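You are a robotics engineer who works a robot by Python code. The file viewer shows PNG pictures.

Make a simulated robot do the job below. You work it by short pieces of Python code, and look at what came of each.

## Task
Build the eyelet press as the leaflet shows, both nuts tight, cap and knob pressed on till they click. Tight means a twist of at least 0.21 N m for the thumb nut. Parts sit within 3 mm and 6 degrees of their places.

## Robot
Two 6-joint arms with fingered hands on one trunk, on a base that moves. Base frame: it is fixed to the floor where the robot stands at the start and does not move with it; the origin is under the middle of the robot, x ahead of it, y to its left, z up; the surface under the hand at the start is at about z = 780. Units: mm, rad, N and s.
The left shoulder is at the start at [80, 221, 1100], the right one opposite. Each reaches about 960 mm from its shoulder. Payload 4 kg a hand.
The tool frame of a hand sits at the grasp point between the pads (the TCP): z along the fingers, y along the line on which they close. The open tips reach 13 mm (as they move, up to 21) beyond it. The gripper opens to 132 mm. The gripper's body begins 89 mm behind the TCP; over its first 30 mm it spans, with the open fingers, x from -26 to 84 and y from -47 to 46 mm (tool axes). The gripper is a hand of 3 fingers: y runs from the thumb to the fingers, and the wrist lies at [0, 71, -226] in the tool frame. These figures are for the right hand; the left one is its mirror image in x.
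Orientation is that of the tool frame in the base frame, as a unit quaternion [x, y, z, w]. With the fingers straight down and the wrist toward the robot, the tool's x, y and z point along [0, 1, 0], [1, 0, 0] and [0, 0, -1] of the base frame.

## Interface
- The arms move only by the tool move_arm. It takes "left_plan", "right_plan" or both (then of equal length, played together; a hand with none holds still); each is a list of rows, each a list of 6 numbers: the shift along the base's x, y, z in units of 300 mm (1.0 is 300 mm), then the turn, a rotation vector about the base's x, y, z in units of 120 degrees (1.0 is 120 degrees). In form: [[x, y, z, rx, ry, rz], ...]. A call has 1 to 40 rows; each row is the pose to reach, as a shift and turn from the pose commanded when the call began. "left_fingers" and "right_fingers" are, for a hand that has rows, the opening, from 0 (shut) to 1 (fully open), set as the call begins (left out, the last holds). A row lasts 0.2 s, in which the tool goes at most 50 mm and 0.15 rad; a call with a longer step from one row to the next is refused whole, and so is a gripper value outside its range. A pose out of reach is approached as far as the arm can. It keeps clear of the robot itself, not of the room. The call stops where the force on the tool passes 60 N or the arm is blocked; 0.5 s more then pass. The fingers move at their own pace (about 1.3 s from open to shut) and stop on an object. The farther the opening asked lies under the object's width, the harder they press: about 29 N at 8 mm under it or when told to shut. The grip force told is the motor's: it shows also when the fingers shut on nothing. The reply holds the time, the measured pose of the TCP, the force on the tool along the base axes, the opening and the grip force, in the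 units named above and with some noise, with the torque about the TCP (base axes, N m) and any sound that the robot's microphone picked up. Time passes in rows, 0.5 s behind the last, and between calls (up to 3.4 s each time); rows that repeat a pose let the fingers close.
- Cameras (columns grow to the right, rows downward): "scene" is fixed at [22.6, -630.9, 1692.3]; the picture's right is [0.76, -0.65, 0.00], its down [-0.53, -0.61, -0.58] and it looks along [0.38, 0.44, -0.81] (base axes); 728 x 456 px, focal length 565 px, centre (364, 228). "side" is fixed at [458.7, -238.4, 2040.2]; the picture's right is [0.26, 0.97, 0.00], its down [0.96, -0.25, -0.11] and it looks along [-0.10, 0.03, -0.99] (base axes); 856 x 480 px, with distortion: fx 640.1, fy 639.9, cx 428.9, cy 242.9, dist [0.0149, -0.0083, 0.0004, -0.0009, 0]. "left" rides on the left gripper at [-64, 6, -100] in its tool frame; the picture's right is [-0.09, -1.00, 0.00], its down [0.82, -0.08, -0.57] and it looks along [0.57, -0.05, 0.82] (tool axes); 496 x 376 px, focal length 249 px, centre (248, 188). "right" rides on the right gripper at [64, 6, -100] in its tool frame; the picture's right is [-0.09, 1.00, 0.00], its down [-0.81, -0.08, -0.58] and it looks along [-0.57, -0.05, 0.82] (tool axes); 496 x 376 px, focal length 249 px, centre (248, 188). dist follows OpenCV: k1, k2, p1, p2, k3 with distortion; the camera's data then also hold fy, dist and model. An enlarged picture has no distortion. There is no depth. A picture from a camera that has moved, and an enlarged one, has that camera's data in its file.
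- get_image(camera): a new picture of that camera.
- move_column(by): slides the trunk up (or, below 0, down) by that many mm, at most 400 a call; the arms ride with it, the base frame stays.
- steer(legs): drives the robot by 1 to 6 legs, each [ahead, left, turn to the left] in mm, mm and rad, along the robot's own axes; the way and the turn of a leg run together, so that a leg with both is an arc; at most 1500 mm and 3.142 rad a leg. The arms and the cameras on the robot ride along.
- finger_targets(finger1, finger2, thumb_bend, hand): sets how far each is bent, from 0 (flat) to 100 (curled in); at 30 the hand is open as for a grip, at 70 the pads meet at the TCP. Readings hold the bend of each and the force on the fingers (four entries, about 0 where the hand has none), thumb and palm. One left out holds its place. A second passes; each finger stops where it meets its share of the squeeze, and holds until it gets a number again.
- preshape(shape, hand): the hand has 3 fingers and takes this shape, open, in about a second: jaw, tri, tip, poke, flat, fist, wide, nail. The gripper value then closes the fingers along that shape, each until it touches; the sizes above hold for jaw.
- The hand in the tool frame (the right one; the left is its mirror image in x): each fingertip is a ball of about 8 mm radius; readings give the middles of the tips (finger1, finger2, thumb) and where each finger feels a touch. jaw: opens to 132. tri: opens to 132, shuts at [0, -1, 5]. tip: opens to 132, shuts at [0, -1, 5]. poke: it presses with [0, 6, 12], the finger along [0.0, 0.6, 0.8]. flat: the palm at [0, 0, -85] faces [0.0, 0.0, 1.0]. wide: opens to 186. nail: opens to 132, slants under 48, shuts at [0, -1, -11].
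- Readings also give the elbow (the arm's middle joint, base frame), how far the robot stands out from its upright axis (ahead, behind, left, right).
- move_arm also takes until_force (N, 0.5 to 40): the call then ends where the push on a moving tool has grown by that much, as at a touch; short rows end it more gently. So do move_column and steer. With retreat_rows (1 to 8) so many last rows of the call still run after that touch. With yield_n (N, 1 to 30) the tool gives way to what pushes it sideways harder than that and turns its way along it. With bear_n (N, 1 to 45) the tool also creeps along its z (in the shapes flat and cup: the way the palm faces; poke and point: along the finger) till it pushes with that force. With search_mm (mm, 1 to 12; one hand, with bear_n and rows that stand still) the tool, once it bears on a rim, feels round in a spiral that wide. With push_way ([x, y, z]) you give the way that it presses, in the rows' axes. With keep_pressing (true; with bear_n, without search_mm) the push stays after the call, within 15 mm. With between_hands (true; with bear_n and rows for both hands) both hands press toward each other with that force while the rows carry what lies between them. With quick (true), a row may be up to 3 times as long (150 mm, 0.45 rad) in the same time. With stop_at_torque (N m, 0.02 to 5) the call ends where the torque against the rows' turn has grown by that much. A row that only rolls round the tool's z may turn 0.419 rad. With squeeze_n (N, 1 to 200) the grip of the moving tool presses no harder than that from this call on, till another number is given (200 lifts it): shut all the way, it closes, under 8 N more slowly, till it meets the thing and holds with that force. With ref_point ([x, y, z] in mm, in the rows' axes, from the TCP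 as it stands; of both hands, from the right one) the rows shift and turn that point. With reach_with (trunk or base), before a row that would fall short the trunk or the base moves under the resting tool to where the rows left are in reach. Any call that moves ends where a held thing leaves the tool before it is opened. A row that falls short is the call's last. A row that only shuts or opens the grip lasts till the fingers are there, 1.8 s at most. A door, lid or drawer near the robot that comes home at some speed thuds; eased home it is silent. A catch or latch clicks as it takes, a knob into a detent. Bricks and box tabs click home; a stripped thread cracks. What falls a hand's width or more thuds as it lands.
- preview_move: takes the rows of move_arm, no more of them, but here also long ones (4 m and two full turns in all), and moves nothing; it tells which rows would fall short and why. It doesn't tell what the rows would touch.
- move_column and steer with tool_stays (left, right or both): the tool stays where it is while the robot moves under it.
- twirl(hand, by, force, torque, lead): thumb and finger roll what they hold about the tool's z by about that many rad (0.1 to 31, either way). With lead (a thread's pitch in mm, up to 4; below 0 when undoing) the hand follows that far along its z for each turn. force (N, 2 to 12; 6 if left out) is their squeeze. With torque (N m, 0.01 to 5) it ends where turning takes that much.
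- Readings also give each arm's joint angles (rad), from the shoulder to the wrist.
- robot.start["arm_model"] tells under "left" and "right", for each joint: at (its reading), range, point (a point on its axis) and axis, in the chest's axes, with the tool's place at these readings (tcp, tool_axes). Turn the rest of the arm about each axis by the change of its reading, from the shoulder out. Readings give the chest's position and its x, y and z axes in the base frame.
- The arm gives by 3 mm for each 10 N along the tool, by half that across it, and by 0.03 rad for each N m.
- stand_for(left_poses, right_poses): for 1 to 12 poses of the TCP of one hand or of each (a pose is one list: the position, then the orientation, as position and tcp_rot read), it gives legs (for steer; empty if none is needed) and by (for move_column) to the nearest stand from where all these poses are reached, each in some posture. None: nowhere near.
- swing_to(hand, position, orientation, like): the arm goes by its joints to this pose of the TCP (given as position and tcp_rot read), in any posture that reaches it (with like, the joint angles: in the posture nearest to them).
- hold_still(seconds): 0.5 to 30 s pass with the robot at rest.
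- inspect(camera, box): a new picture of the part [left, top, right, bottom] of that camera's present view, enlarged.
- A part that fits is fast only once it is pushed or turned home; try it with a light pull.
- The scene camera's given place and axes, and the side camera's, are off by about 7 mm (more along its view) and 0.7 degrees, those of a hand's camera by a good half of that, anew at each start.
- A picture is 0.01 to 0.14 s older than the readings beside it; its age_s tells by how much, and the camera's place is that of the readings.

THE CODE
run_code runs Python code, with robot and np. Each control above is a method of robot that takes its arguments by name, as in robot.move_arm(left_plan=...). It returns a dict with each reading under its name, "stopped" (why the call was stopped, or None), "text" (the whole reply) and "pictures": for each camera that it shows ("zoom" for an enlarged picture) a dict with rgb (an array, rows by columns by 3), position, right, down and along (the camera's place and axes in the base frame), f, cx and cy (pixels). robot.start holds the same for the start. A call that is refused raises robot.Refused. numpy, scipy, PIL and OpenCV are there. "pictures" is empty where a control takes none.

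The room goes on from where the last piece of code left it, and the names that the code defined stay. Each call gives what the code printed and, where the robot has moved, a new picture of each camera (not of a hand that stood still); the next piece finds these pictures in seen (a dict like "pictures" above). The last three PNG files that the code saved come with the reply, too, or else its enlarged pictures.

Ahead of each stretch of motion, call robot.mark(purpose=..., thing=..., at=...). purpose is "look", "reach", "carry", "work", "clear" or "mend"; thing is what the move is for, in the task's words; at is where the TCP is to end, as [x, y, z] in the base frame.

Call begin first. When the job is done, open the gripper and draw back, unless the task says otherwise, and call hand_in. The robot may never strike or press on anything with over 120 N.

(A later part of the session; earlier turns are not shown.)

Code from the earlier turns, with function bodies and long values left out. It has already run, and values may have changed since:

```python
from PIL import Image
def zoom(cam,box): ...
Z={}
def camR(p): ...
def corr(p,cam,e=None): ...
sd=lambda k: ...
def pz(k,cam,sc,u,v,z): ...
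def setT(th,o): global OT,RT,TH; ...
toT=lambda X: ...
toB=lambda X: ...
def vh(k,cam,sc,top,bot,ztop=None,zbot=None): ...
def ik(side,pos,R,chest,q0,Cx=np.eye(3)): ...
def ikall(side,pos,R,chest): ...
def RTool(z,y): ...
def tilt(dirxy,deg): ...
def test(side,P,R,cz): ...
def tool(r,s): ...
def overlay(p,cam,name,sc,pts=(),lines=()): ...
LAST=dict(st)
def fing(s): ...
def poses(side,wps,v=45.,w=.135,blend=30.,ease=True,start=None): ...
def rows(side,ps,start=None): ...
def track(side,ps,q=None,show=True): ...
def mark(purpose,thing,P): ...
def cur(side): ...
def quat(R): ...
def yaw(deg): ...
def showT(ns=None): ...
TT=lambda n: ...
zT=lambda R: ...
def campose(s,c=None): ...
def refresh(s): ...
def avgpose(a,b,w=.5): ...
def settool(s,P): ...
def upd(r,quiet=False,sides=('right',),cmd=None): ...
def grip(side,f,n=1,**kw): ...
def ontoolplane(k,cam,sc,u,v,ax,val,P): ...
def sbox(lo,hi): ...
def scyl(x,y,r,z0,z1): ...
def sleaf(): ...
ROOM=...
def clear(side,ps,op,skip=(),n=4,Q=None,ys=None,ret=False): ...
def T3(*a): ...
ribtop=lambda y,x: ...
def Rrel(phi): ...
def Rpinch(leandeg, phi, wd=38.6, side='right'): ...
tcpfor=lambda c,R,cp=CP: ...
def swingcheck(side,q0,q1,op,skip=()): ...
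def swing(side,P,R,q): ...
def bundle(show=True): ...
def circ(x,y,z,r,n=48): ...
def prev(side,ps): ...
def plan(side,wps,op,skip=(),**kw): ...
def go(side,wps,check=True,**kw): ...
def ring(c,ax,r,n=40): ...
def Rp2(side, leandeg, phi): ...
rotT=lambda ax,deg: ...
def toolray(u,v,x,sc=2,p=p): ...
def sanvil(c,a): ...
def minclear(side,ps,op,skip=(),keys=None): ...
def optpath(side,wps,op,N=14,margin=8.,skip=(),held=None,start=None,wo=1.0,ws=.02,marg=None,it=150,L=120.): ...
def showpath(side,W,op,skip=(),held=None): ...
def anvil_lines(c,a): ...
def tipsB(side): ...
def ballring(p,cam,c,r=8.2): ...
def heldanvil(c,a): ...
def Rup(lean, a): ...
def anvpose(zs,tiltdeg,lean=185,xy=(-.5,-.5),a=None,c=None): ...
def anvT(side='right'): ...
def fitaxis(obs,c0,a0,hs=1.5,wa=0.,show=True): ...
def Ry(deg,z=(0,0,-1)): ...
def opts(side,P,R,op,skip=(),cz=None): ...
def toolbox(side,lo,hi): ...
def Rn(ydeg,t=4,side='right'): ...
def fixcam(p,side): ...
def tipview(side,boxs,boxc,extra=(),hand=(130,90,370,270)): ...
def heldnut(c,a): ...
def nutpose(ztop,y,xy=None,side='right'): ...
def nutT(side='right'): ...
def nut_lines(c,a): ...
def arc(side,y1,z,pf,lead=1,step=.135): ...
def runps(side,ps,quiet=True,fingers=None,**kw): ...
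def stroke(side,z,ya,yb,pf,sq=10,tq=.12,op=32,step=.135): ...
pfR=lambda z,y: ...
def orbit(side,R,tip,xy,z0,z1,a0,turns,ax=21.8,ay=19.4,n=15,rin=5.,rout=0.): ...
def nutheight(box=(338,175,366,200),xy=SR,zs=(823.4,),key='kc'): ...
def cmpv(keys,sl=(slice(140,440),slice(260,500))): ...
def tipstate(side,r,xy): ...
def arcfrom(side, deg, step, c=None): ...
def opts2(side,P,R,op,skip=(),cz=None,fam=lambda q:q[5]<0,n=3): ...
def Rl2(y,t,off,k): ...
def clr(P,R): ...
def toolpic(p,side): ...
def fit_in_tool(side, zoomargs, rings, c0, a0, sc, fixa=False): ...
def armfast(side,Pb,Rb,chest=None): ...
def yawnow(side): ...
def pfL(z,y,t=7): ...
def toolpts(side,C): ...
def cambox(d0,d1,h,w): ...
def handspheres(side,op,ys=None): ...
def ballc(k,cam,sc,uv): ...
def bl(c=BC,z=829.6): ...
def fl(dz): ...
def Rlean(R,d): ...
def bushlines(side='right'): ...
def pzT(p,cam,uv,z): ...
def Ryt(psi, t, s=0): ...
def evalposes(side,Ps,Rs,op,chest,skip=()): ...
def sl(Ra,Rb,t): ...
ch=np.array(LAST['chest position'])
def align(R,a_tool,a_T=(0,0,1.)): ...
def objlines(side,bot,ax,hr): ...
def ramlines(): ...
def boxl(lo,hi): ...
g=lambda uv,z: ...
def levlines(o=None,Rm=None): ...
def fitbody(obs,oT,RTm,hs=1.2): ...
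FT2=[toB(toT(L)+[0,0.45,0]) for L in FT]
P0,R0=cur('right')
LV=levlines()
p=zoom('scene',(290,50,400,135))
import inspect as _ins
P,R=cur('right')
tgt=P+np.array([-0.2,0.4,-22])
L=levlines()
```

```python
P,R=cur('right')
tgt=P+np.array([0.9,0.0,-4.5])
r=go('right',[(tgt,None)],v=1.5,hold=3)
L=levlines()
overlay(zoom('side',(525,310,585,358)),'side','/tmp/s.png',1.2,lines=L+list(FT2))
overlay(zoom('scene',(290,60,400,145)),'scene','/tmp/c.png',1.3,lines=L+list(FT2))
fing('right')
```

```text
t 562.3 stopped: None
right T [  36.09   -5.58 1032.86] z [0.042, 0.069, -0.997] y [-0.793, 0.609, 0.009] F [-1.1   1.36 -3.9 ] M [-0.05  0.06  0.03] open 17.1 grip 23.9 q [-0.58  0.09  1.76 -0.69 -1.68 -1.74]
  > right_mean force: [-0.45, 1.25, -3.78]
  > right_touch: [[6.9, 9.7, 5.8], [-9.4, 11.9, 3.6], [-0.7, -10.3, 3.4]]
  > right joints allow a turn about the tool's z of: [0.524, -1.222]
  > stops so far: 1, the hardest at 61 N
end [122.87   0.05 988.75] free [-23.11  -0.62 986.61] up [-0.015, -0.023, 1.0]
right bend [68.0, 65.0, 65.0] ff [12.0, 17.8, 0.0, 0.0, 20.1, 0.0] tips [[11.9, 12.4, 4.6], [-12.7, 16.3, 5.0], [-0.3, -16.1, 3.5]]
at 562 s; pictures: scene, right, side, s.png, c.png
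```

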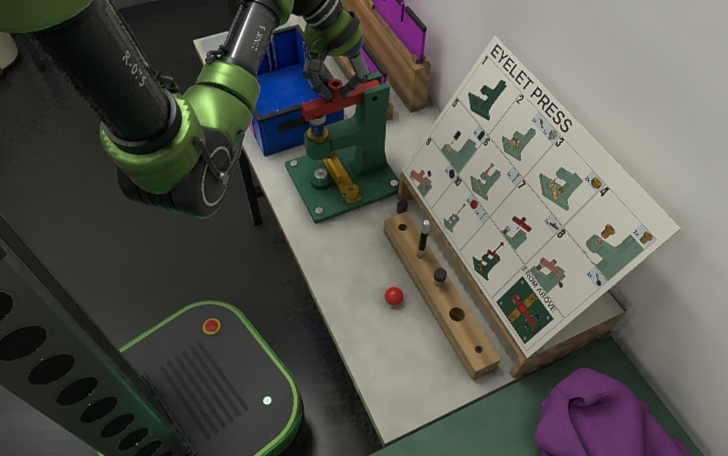

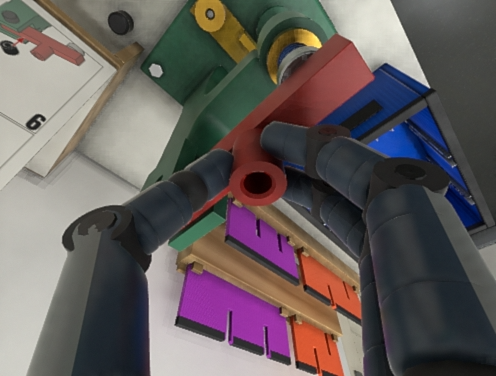

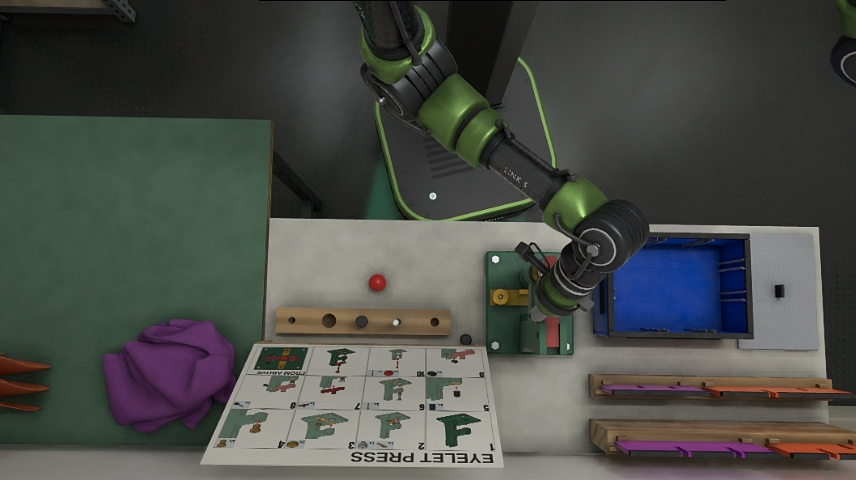

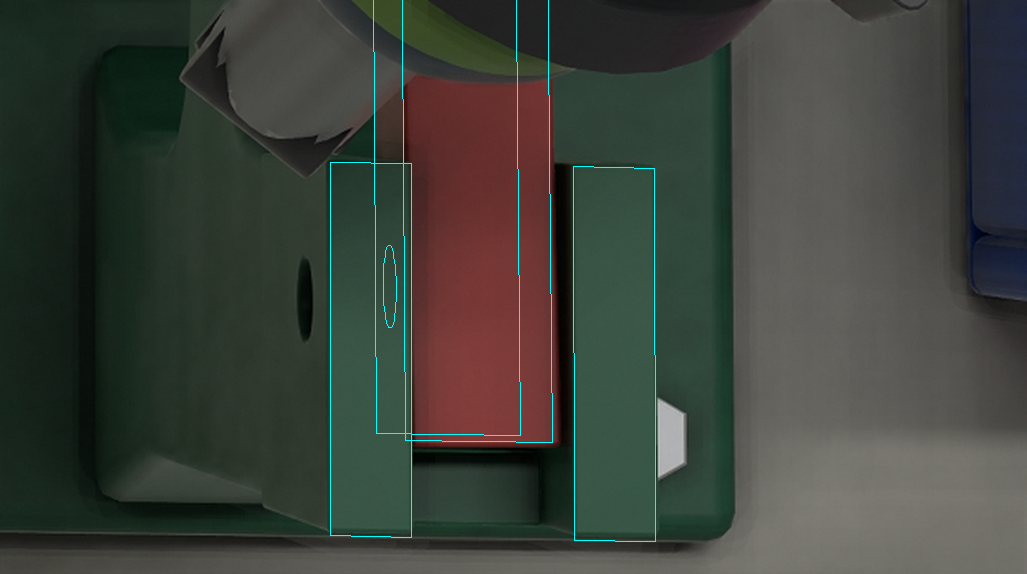

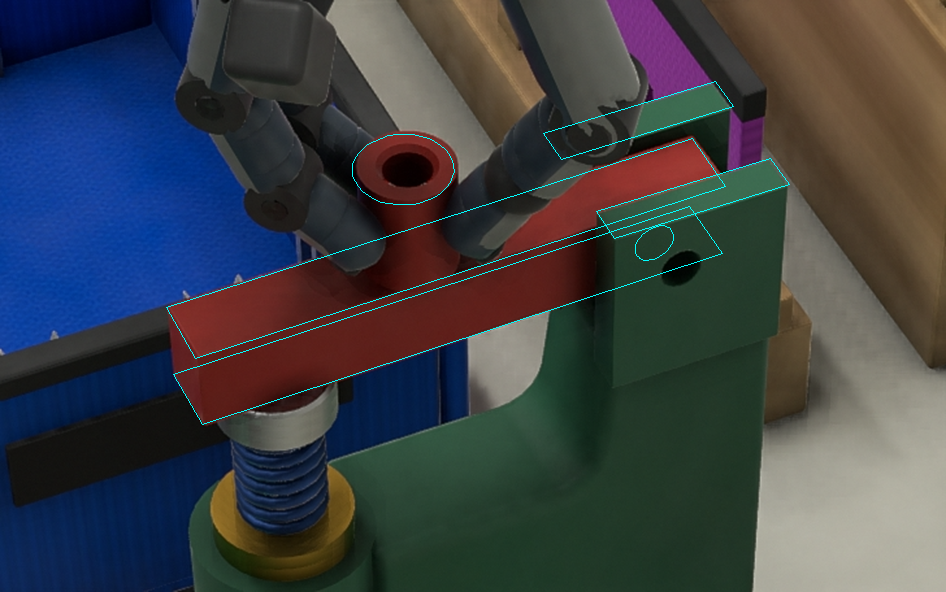

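```python
for cam in('side','scene'):
    p=robot.get_image(camera=cam)['pictures'][cam]; print(cam,toT(corr(p,cam)['position']))
def boost(p,name,sc=1.0,g=0.55,k=1.0):
    a=np.clip((p['rgb']/255.*k),0,1)**g*255; im=Image.fromarray(a.astype(np.uint8)); im=im.resize((int(im.width*sc),int(im.height*sc)),Image.LANCZOS); im.save(name)
def avgzoom(cam,box,n=6):
    ps=[zoom(cam,box) for _ in range(n)]; q=dict(ps[0]); q['rgb']=np.mean([p['rgb'] for p in ps],0); return q
p=avgzoom('side',(538,336,568,358)); boost(p,'/tmp/s.png',1.2,k=1.8); Z['a']=p; print(p['rgb'].shape)
p=avgzoom('scene',(358,88,388,108)); boost(p,'/tmp/c.png',1.2,k=2.5); Z['b']=p
```

```text
side [  70.89 -206.29 2041.91]
scene [-247.04 -703.43 1693.49]
(479, 856, 3)
at 562 s; pictures: s.png, c.png
```

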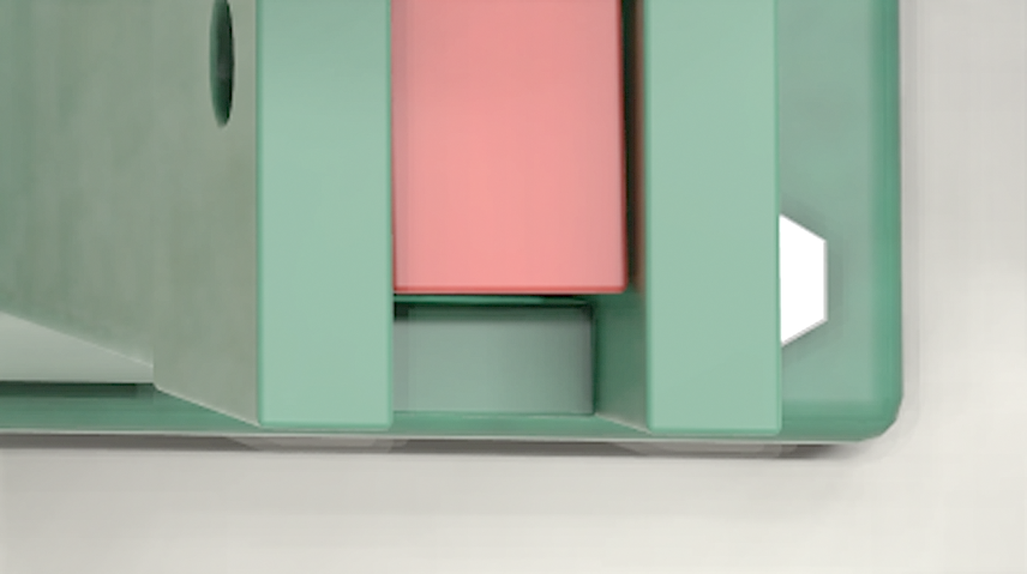

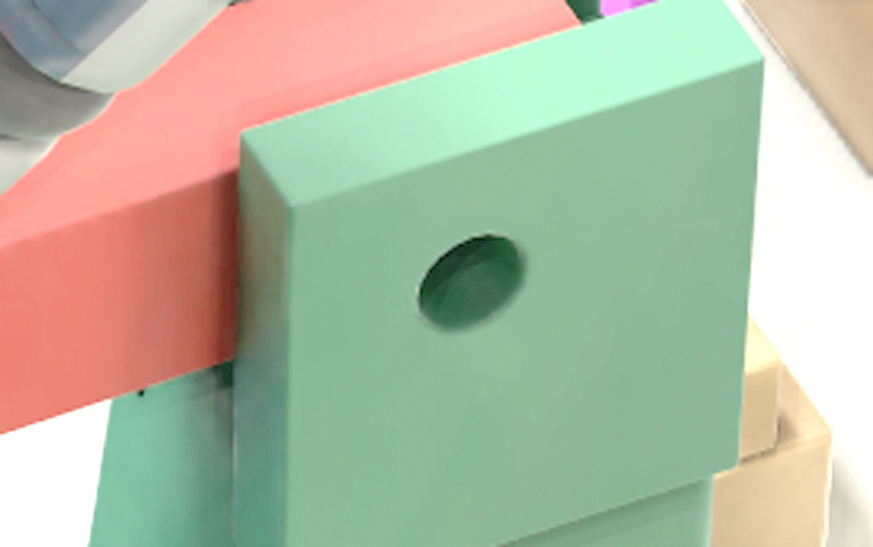

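```python
P,R=cur('right')
r=go('right',[(P+np.array([2.0,0.3,-0.2]),None),(P+np.array([2.3,0.4,-1.2]),None)],v=1.0,hold=3,blend=0.5)
L=levlines(); fing('right')
p=avgzoom('side',(538,336,568,358)); boost(p,'/tmp/s.png',1.2,k=1.8); Z['a']=p
overlay(zoom('scene',(290,60,400,145)),'scene','/tmp/c.png',1.3,lines=L+list(FT2))
```

```text
t 564.0 stopped: None
right T [  37.31   -4.02 1032.25] z [0.04, 0.07, -0.997] y [-0.793, 0.609, 0.011] F [-4.98  0.39 -0.1 ] M [-0.03  0.11  0.02] open 17.6 grip 24.1 q [-0.58  0.09  1.75 -0.69 -1.67 -1.74]
  > right_mean force: [-4.52, 1.55, -0.58]
  > right_touch: [[7.0, 10.2, 7.0], [-9.2, 13.3, 3.9], [-0.9, -8.7, 3.4]]
  > right joints allow a turn about the tool's z of: [0.524, -1.222]
  > stops so far: 1, the hardest at 61 N
end [124.54   0.74 988.03] free [-21.44   0.04 985.97] up [-0.014, -0.024, 1.0]
right bend [68.0, 65.0, 65.0] ff [14.3, 18.2, 0.0, 0.0, 19.7, 0.0] tips [[12.0, 12.4, 4.0], [-12.1, 16.7, 4.9], [0.0, -14.9, 3.0]]
at 564 s; pictures: scene, side, s.png, c.png
```

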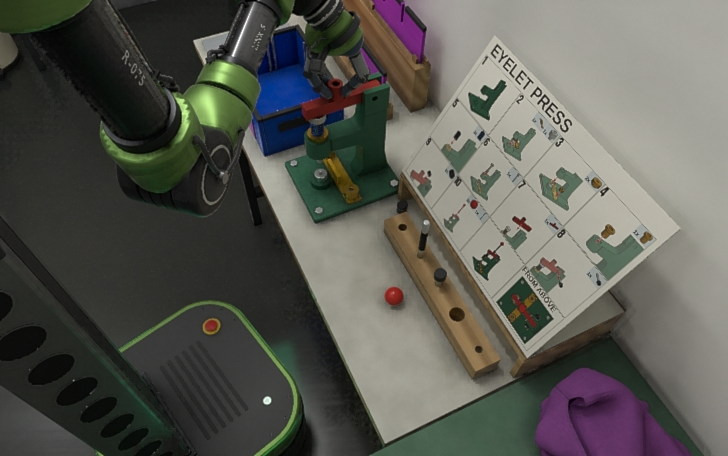

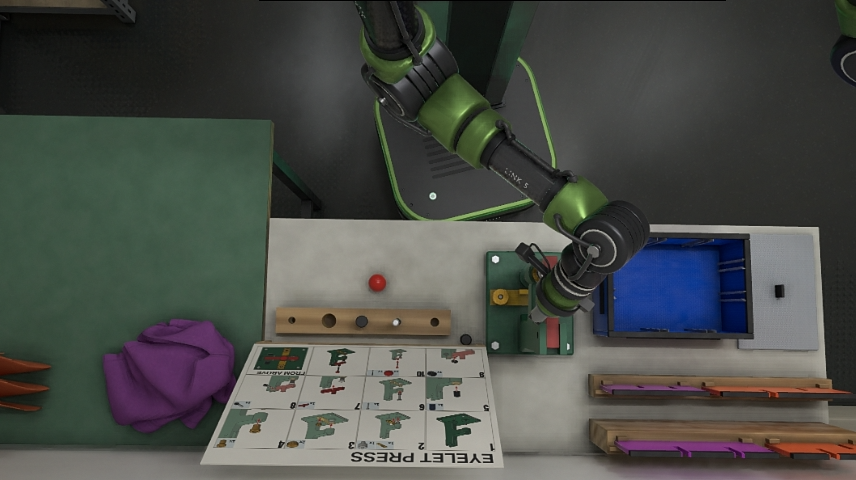

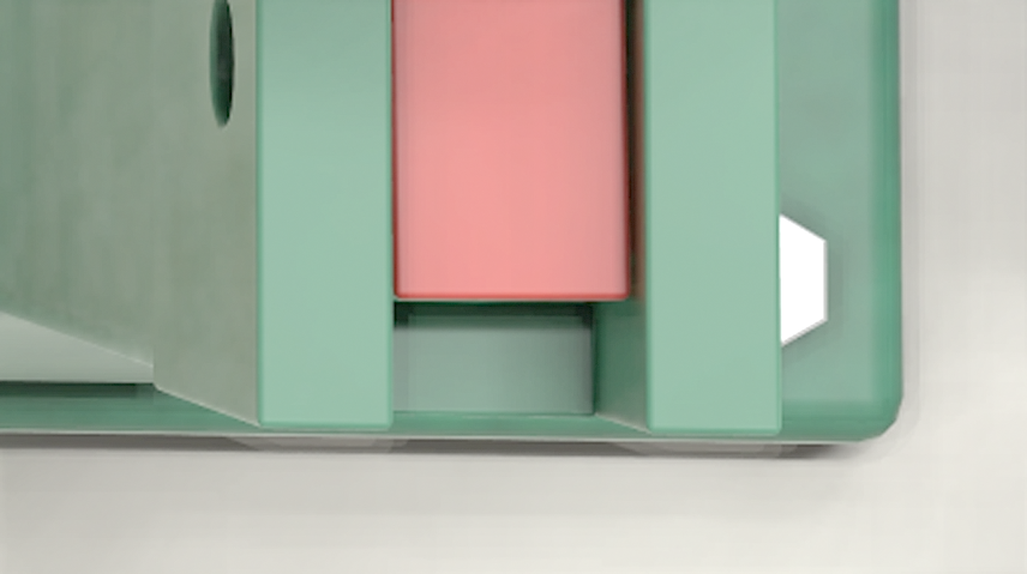

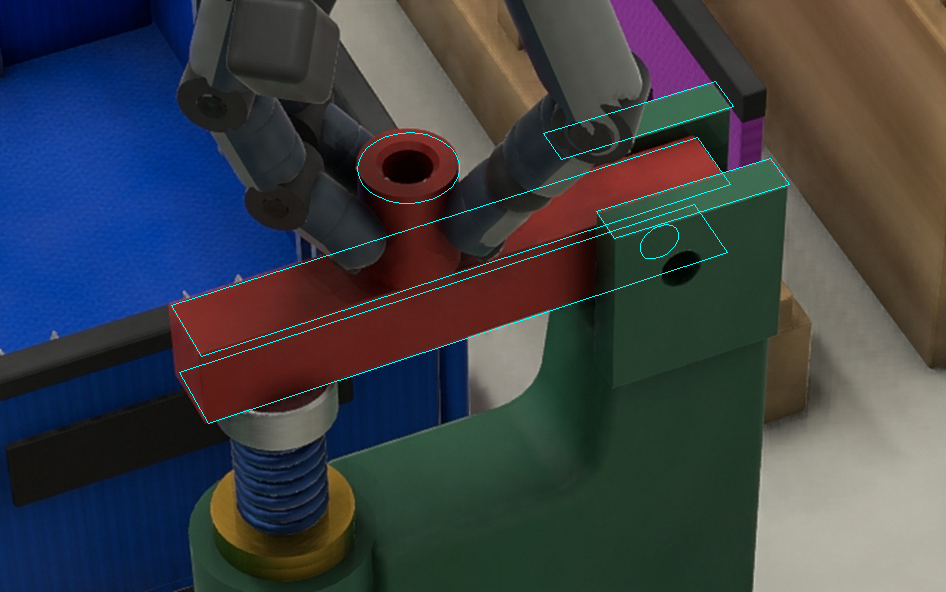

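```python
p=Z['a']; a=p['rgb']
s=1.2
g=a.astype(float)
# column profiles
for u in (380,430,470):
    col=g[230:275,u-6:u+6].mean(1); print(u,[(230+i,tuple(c.round().astype(int))) for i,c in enumerate(col)][12:36:1])
print(pzT(p,'side',(430,300/s),1012),pzT(p,'side',(430,305/s),997),pzT(p,'side',(430,412/s),997),pzT(p,'side',(270,428/s),1016.6))
p2=avgzoom('side',(528,322,558,352)); boost(p2,'/tmp/s.png',1.5,k=1.8); Z['b']=p2; print(p2['rgb'].shape)
```

```text
380 [(242, (np.int64(129), np.int64(58), np.int64(56))), (243, (np.int64(127), np.int64(55), np.int64(52))), (244, (np.int64(123), np.int64(48), np.int64(45))), (245, (np.int64(118), np.int64(41), np.int64(38))), (246, (np.int64(110), np.int64(33), np.int64(30))), (247, (np.int64(100), np.int64(29), np.int64(26))), (248, (np.int64(88), np.int64(35), np.int64(30))), (249, (np.int64(77), np.int64(48), np.int64(41))), (250, (np.int64(55), np.int64(49), np.int64(40))), (251, (np.int64(26), np.int64(35), np.int64(26))), (252, (np.int64(5), np.int64(19), np.int64(10))), (253, (np.int64(1), np.int64(13), np.int64(5))), (254, (np.int64(1), np.int64(10), np.int64(4))), (255, (np.int64(1), np.int64(9), np.int64(3))), (256, (np.int64(4), np.int64(11), np.int64(6))), (257, (np.int64(5), np.int64(11), np.int64(6))), (258, (np.int64(5), np.int64(11), np.int64(6))), (259, (np.int64(5), np.int64(11), np.int64(7))), (260, (np.int64(5), np.int64(11), np.int64(7))), (261, (np.int64(4), np.int64(11), np.int64(7))), (262, (np.int64(5), np.int64(12), np.int64(8))), (263, (np.int64(7), np.int64(16), np.int64(10))), (264, (np.int64(10), np.int64(20), np.int64(14))), (265, (np.int64(12), np.int64(23), np.int64(16)))]
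430 [(242, (np.int64(130), np.int64(59), np.int64(56))), (243, (np.int64(129), np.int64(56), np.int64(52))), (244, (np.int64(124), np.int64(49), np.int64(45))), (245, (np.int64(118), np.int64(42), np.int64(38))), (246, (np.int64(109), np.int64(33), np.int64(29))), (247, (np.int64(100), np.int64(29), np.int64(25))), (248, (np.int64(88), np.int64(32), np.int64(27))), (249, (np.int64(77), np.int64(42), np.int64(37))), (250, (np.int64(55), np.int64(41), np.int64(34))), (251, (np.int64(26), np.int64(27), np.int64(20))), (252, (np.int64(5), np.int64(13), np.int64(6))), (253, (np.int64(0), np.int64(8), np.int64(3))), (254, (np.int64(1), np.int64(6), np.int64(2))), (255, (np.int64(1), np.int64(6), np.int64(2))), (256, (np.int64(3), np.int64(7), np.int64(4))), (257, (np.int64(3), np.int64(8), np.int64(4))), (258, (np.int64(4), np.int64(9), np.int64(5))), (259, (np.int64(4), np.int64(9), np.int64(5))), (260, (np.int64(4), np.int64(9), np.int64(6))), (261, (np.int64(4), np.int64(10), np.int64(6))), (262, (np.int64(4), np.int64(11), np.int64(6))), (263, (np.int64(7), np.int64(14), np.int64(9))), (264, (np.int64(10), np.int64(18), np.int64(13))), (265, (np.int64(11), np.int64(20), np.int64(14)))]
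470 [(242, (np.int64(124), np.int64(57), np.int64(55))), (243, (np.int64(122), np.int64(54), np.int64(52))), (244, (np.int64(117), np.int64(48), np.int64(45))), (245, (np.int64(112), np.int64(40), np.int64(37))), (246, (np.int64(104), np.int64(32), np.int64(28))), (247, (np.int64(95), np.int64(28), np.int64(25))), (248, (np.int64(85), np.int64(30), np.int64(26))), (249, (np.int64(75), np.int64(36), np.int64(32))), (250, (np.int64(54), np.int64(34), np.int64(29))), (251, (np.int64(27), np.int64(23), np.int64(17))), (252, (np.int64(6), np.int64(11), np.int64(5))), (253, (np.int64(1), np.int64(8), np.int64(3))), (254, (np.int64(1), np.int64(6), np.int64(2))), (255, (np.int64(1), np.int64(5), np.int64(2))), (256, (np.int64(2), np.int64(6), np.int64(3))), (257, (np.int64(2), np.int64(6), np.int64(3))), (258, (np.int64(3), np.int64(7), np.int64(4))), (259, (np.int64(3), np.int64(8), np.int64(5))), (260, (np.int64(4), np.int64(8), np.int64(5))), (261, (np.int64(3), np.int64(8), np.int64(5))), (262, (np.int64(3), np.int64(8), np.int64(4))), (263, (np.int64(5), np.int64(11), np.int64(6))), (264, (np.int64(7), np.int64(15), np.int64(10))), (265, (np.int64(9), np.int64(17), np.int64(12)))]
[ 123.8     1.13 1012.  ] [124.99   4.15 997.  ] [133.99   4.14 997.  ] [ 134.43  -15.85 1016.6 ]
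(479, 856, 3)
at 564 s; pictures: s.png
```

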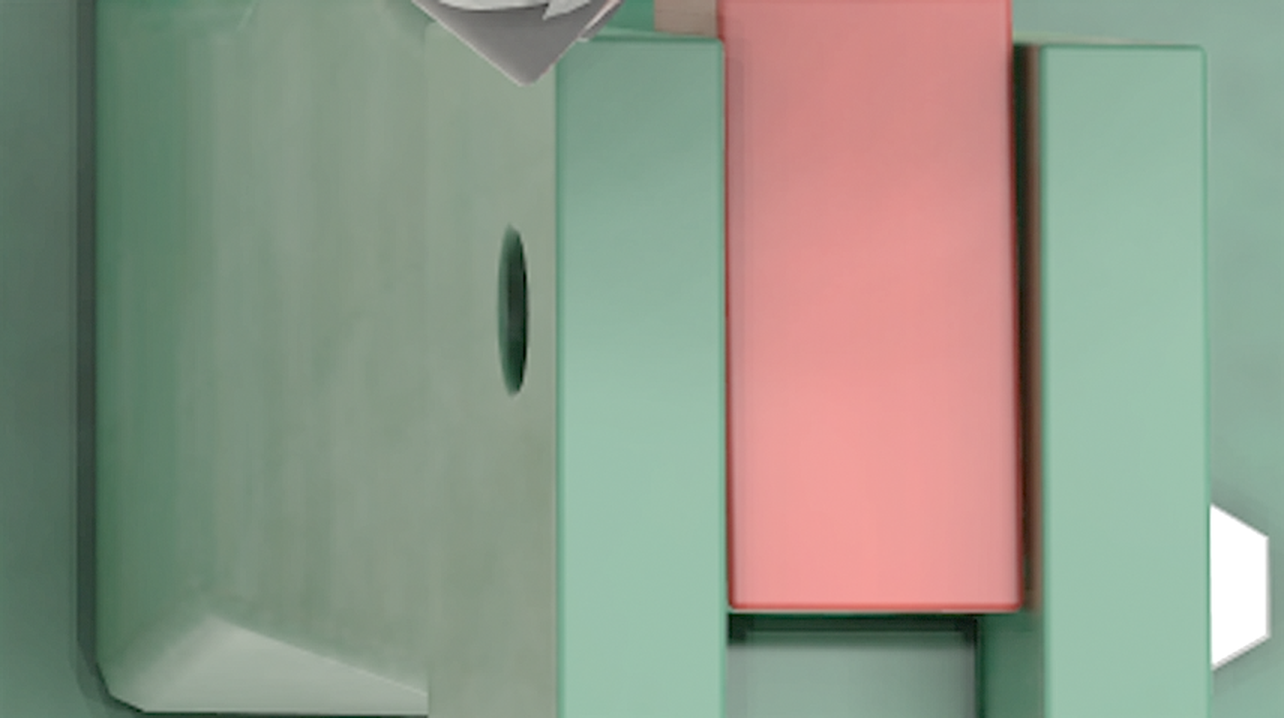

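```python
p2=Z['b']; s=1.5
f=lambda u,v,z:pzT(p2,'side',((u+.5)/s-.5,(v+.5)/s-.5),z)
print('hole',f(513,310,1000.6),f(513,225,1000.6),f(513,396,1000.6))
print('lever end',f(740,612,1012),f(1015,612,1012))
print('lever +Y edge',f(1011,5,1011.5),f(1024,600,1012))
print('lever -Y edge',f(719,5,1011.5),f(729,600,1012))
print('cheek in',f(1041,50,1016.6),f(1043,700,1016.6),f(723,45,1016.6),f(728,700,1016.6))
print('cheek front',f(640,40,1016.6),f(1120,45,1016.6))
print('cheek out',f(557,100,1016.6),f(557,700,1016.6),f(1207,100,1016.6),f(1210,700,1016.6))
pc=zoom('side',(530,245,585,300)); boost(pc,'/tmp/s.png',1.2,k=1.3); Z['c']=pc
```

```text
hole [ 104.56  -21.61 1000.6 ] [  98.83  -21.62 1000.6 ] [ 110.35  -21.6  1000.6 ]
lever end [ 123.98   -8.35 1012.  ] [ 123.63   10.14 1012.  ]
lever +Y edge [  83.18   10.06 1011.5 ] [ 122.82   10.75 1012.  ]
lever -Y edge [  83.57   -9.66 1011.5 ] [ 123.2    -9.09 1012.  ]
cheek in [  86.08   11.   1016.6 ] [ 129.17   11.03 1016.6 ] [  86.16  -10.37 1016.6 ] [ 129.57  -10.04 1016.6 ]
cheek front [  85.94  -15.94 1016.6 ] [  85.65   16.31 1016.6 ]
cheek out [  90.04  -21.51 1016.6 ] [ 129.79  -21.47 1016.6 ] [  89.2    22.15 1016.6 ] [ 128.96   22.21 1016.6 ]
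at 564 s; pictures: s.png
```

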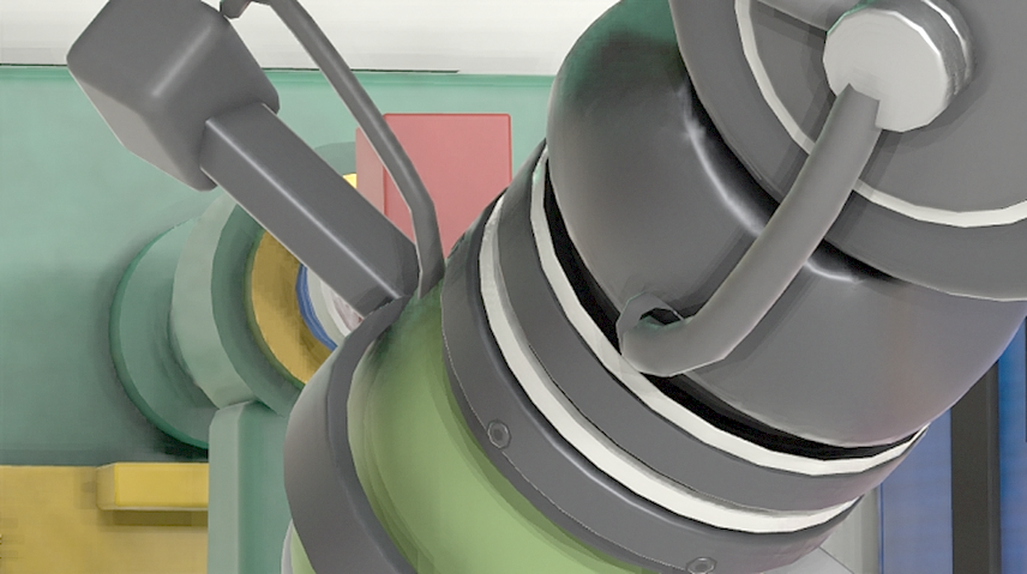

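```python
P,R=cur('right')
r=go('right',[(P+np.array([1.0,0.9,0.5]),None)],v=0.7,hold=3,blend=0.3)
L=levlines(); fing('right')
p2=avgzoom('side',(528,322,558,352)); boost(p2,'/tmp/s.png',1.5,k=1.8); Z['b']=p2
```

```text
t 565.5 stopped: None
right T [  38.75   -4.11 1031.8 ] z [0.039, 0.068, -0.997] y [-0.792, 0.61, 0.011] F [-7.32 -0.15 -1.5 ] M [-0.02  0.09  0.  ] open 17.6 grip 23.9 q [-0.58  0.1   1.74 -0.68 -1.67 -1.74]
  > right_mean force: [-6.97, 2.0, -1.8]
  > right_touch: [[6.8, 11.7, 7.6], [-8.8, 13.3, 4.1], [-0.1, -9.6, 3.1]]
  > right joints allow a turn about the tool's z of: [0.524, -1.222]
  > stops so far: 1, the hardest at 61 N
end [125.27   1.41 988.46] free [-20.71   0.75 986.53] up [-0.013, -0.023, 1.0]
right bend [67.0, 65.0, 65.0] ff [15.0, 18.5, 0.1, 0.0, 18.5, 0.1] tips [[12.0, 12.4, 4.0], [-12.1, 16.7, 4.9], [0.0, -14.9, 3.0]]
at 566 s; pictures: scene, side, s.png
```

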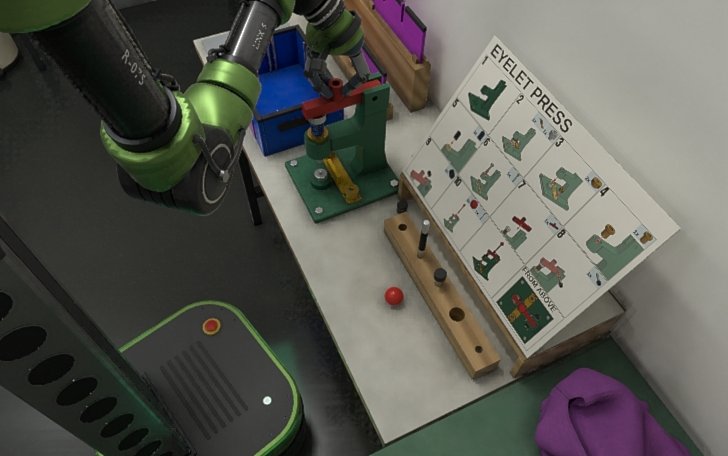

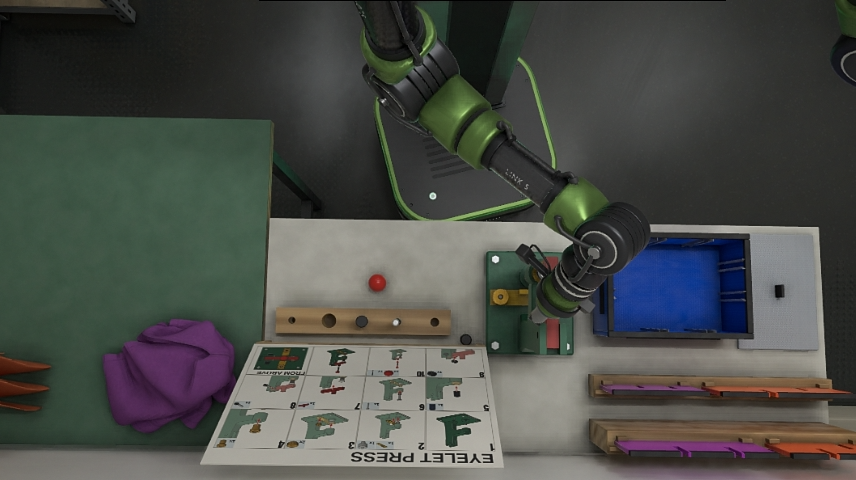

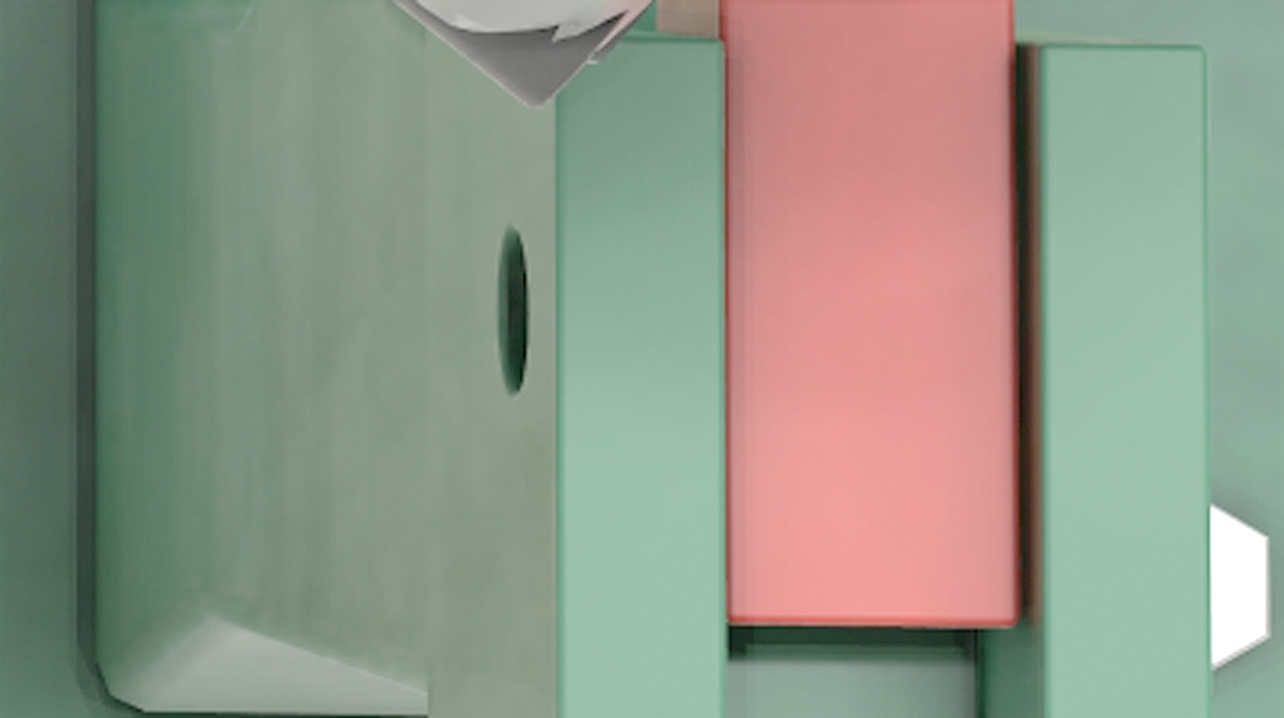

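```python
print(list(ROOM.keys())); print(ch, LAST['chest position'])
ROOM['lever']=sbox([-21.5,-9.5,987],[124.8,10.5,1012]); ROOM['boss']=scyl(39.8,0.3,12.5,1010,1042)
pin=np.array([91,-319.5,0.])
for psi in range(60,200,10):
    R=Ry(psi); P=tcpfor([91,-319.5,851.5],R,np.array([0,1.4,4.5]))
    e=evalposes('right',P[None],R[None],36,ch,skip=('pin',))
    print(psi,[round(float(x[0]),2) for x in e],[(k,v[0],v[1]) for k,v in clear('right',[(toB(P),R)],36,('pin',),ret=True)[:3]])
def Rh(roll,z=(0,1,0)):
    # hand level along z; roll 0: y up; roll>0: y leans to -X
    return RTool(z,[-np.sin(np.radians(roll)),0,np.cos(np.radians(roll))])
for roll in range(-60,121,15):
    R=Rh(roll); o=[]
    for Y in(-110,-35):
        P=tcpfor([104.5,Y,1000.6],R,np.array([0,1.4,4.5]))
        e=evalposes('right',P[None],R[None],20,ch); o.append([round(float(x[0]),2) for x in e])
    print(roll,o)
```

```text
['table', 'green', 'plate', 'boss', 'head', 'arm', 'col', 'foot', 'fork', 'box', 'leaf', 'leg', 'rack', 'rod', 'pin', 'knob', 'wall', 'div1', 'div2', 'fence', 'rib', 'studR', 'studL', 'bolt', 'bolt2', 'anvil', 'nutRon', 'nutLon', 'bushon', 'springon', 'ramon']
[   3.8    2.4 1575.2] [3.1, 2.7, 1574.0]
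60 [0.19, 1.09, 1.7, 67.82, 3.46, 73.69] [('leaf', 3.5, 'f2'), ('rod', 4.5, 'f1'), ('rack', 20.6, 'nail')]
70 [0.16, 1.13, 1.62, 74.66, -0.27, 83.14] [('rod', -0.3, 'f1'), ('leaf', 7.7, 'f2'), ('rack', 20.6, 'nail')]
80 [0.13, 1.18, 1.53, 81.93, -0.52, 93.22] [('rod', -0.5, 'f1'), ('leaf', 12.8, 'f2'), ('rack', 20.6, 'nail')]
90 [0.09, 1.22, 1.44, 89.4, 3.87, 103.6] [('rod', 3.9, 'f1'), ('leaf', 18.7, 'f2'), ('rack', 20.6, 'nail')]
100 [0.06, 1.26, 1.33, 96.86, -0.45, 113.99] [('rod', -0.4, 'f2'), ('rack', 20.6, 'nail'), ('leaf', 22.6, 'th')]
110 [0.02, 1.3, 1.22, 104.08, -0.35, 115.47] [('rod', -0.4, 'f2'), ('leaf', 16.2, 'th'), ('rack', 20.6, 'nail')]
120 [-0.01, 1.34, 1.1, 110.81, 4.27, 117.05] [('rod', 4.3, 'f2'), ('leaf', 10.4, 'th'), ('rack', 20.6, 'nail')]
130 [-0.04, 1.37, 0.99, 116.85, 5.34, 119.36] [('leaf', 5.3, 'th'), ('rod', 11.3, 'f2'), ('rack', 20.6, 'nail')]
140 [-0.06, 1.39, 0.87, 121.97, 1.13, 122.29] [('leaf', 1.1, 'th'), ('rod', 19.2, 'f2'), ('rack', 20.6, 'nail')]
150 [-0.08, 1.41, 0.77, 126.01, -2.29, 125.71] [('leaf', -2.3, 'th'), ('rack', 20.6, 'nail'), ('rod', 26.0, 'f2')]
160 [-0.09, 1.43, 0.69, 128.81, -4.81, 129.48] [('leaf', -4.8, 'th'), ('rack', 20.6, 'nail'), ('rod', 32.4, 'f2')]
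170 [-0.1, 1.43, 0.64, 130.28, -6.35, 133.47] [('leaf', -6.3, 'th'), ('rack', 20.6, 'nail'), ('rod', 37.0, 'blk')]
180 [-0.1, 1.43, 0.64, 130.35, -6.87, 137.52] [('leaf', -6.9, 'th'), ('rack', 20.9, 'nail'), ('rod', 36.7, 'blk')]
190 [-0.1, 1.43, 0.68, 129.02, -6.35, 141.51] [('leaf', -6.3, 'th'), ('rack', 20.6, 'nail'), ('rod', 36.6, 'blk')]
-60 [[0.49, 0.47, 1.92, 6.14, 10.6, 16.75], [0.47, 0.5, 1.82, 7.6, 2.02, 16.75]]
-45 [[0.36, 0.73, 1.85, 24.15, 27.42, 33.5], [0.35, 0.75, 1.74, 25.65, 2.02, 33.5]]
-30 [[0.28, 0.9, 1.74, 41.81, 30.84, 51.45], [0.27, 0.91, 1.62, 43.35, 2.02, 51.45]]
-15 [[0.21, 1.02, 1.61, 57.83, 29.04, 69.37], [0.2, 1.03, 1.48, 59.41, 2.02, 69.37]]
0 [[0.15, 1.11, 1.47, 70.97, 29.02, 86.04], [0.14, 1.12, 1.33, 72.58, 2.02, 86.04]]
15 [[0.1, 1.16, 1.32, 80.14, 30.84, 100.34], [0.09, 1.17, 1.17, 81.77, 2.02, 100.34]]
30 [[0.06, 1.19, 1.18, 84.51, 34.25, 111.27], [0.05, 1.2, 1.02, 86.16, 2.02, 94.61]]
45 [[0.03, 1.19, 1.08, 83.71, 35.53, 109.09], [0.03, 1.2, 0.89, 85.35, 2.02, 86.13]]
60 [[0.02, 1.15, 1.01, 77.8, 20.34, 100.44], [0.02, 1.16, 0.82, 79.42, 2.02, 75.45]]
75 [[0.03, 1.08, 1.02, 67.31, 9.97, 90.38], [0.02, 1.09, 0.83, 68.91, 2.02, 62.81]]
90 [[0.06, 0.98, 1.1, 53.16, 10.4, 79.37], [0.05, 1.0, 0.92, 54.72, 2.02, 48.42]]
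105 [[0.12, 0.85, 1.25, 36.49, 21.13, 68.0], [0.11, 0.86, 1.09, 38.02, 2.02, 32.57]]
120 [[0.2, 0.67, 1.44, 18.59, 17.37, 57.05], [0.19, 0.68, 1.31, 20.08, 2.02, 15.6]]
at 566 s; pictures: none, as the robot has not moved
```

```python
ROOM['boss0']=scyl(0,0,24,790,815)
P,R=cur('right')
mark('clear','lever',P+[-1,0,30])
r=robot.move_arm(right_plan=rows('right',[(toB(P+np.array(d)),R) for d in([-0.8,0,0],[-1,0,0],[-1,0,0],[-1,0,2],[-1,0,8],[-1,0,18],[-1,0,27],[-1,0,30])]),right_fingers=0.26)
upd(r,False,('right',),{'right':(toB(P+[-1,0,30]),R)}); fing('right')
p2=avgzoom('side',(528,322,558,352)); boost(p2,'/tmp/s.png',1.5,k=1.8); Z['b']=p2
L=boxl([-21.3,-9.4,988.8],[124.7,10.1,1012])+[circ(39.9,0.3,1042,12.5)]
overlay(zoom('scene',(290,60,400,145)),'scene','/tmp/c.png',1.3,lines=L+list(FT2))
```

```text
t 569.7 stopped: None
right T [  38.14   -4.26 1060.58] z [0.038, 0.068, -0.997] y [-0.793, 0.609, 0.011] F [-0.06 -0.54  0.4 ] M [ 0.01 -0.02 -0.02] open 34.4 grip 0.0 q [-0.58  0.11  1.81 -0.69 -1.74 -1.79]
  > right joints allow a turn about the tool's z of: [0.349, -1.222]
  > stops so far: 1, the hardest at 61 N
right bend [60.0, 60.0, 60.0] ff [0.0, 0.0, 0.0, 0.0, 0.0, 0.0] tips [[12.0, 24.2, 5.1], [-11.5, 24.9, 4.8], [-0.2, -25.9, 4.3]]
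at 570 s; pictures: scene, right, side, s.png, c.png
```

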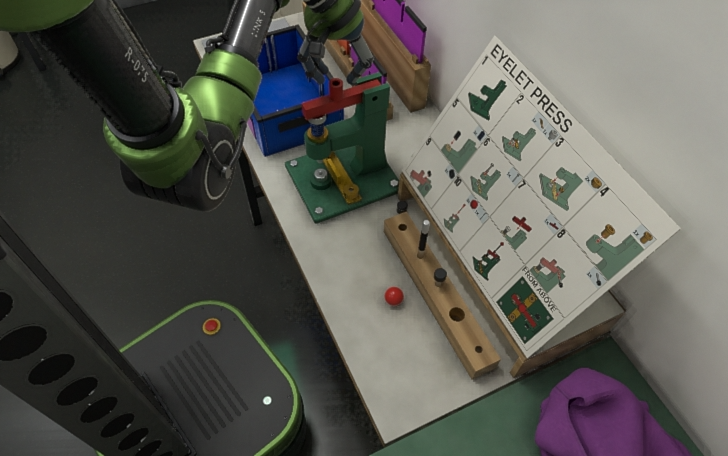

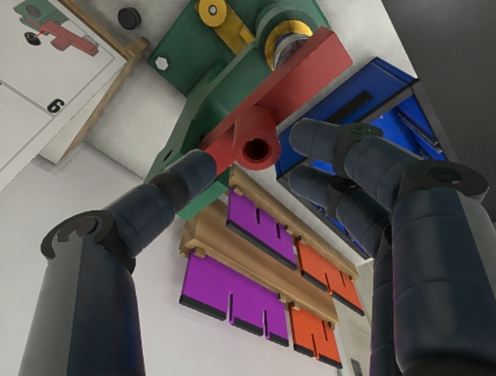

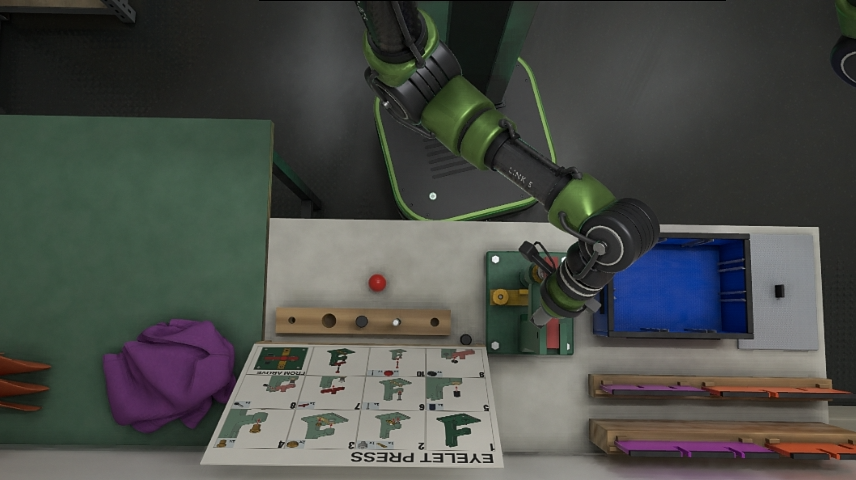

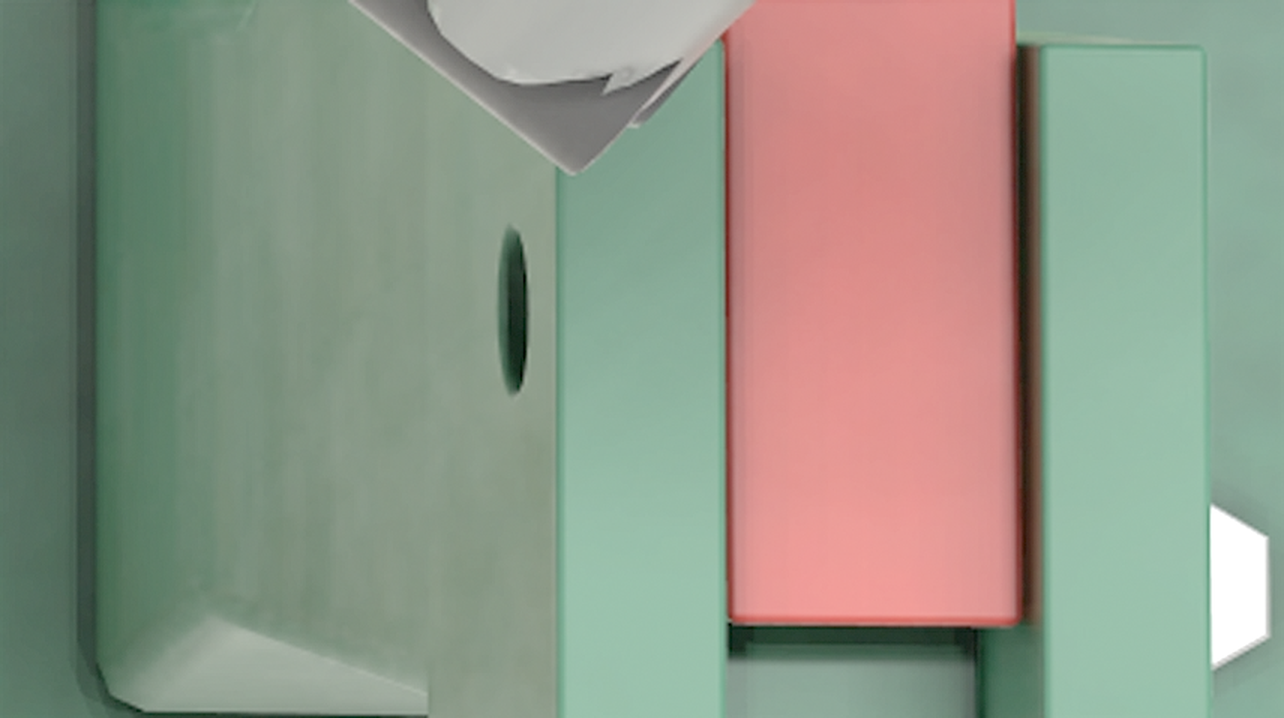

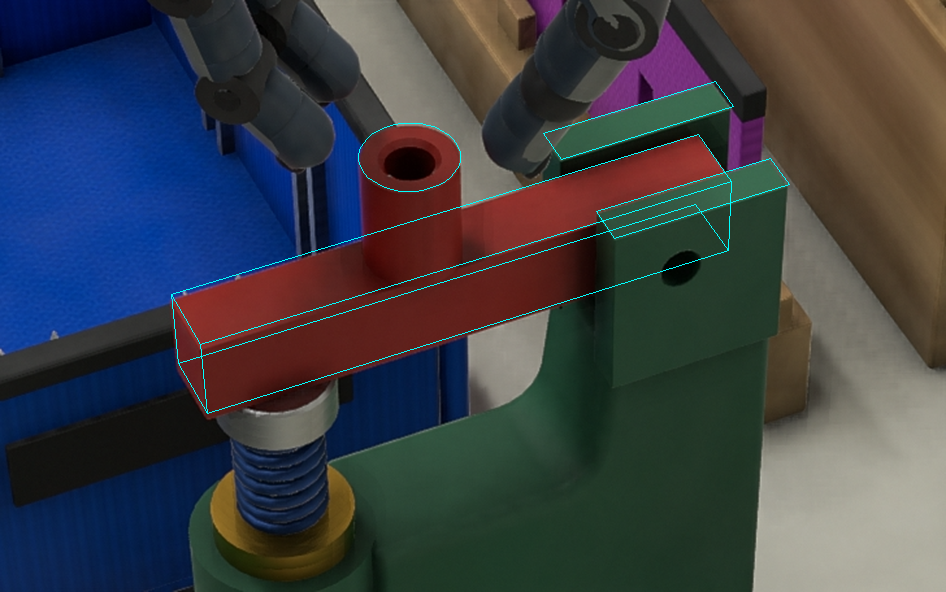

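```python
Z['caps']=avgzoom('side',(440,315,500,365)); boost(Z['caps'],'/tmp/s.png',1.2,k=1.3,g=.7)
Z['capc']=avgzoom('scene',(375,165,445,235)); boost(Z['capc'],'/tmp/c.png',1.8,k=1.3,g=.7)
Z['caph']=fixcam(avgzoom('right',(90,0,180,70)),'right'); boost(Z['caph'],'/tmp/h.png',2,k=1.3,g=.7)
```

```text
at 570 s; pictures: s.png, c.png, h.png
```

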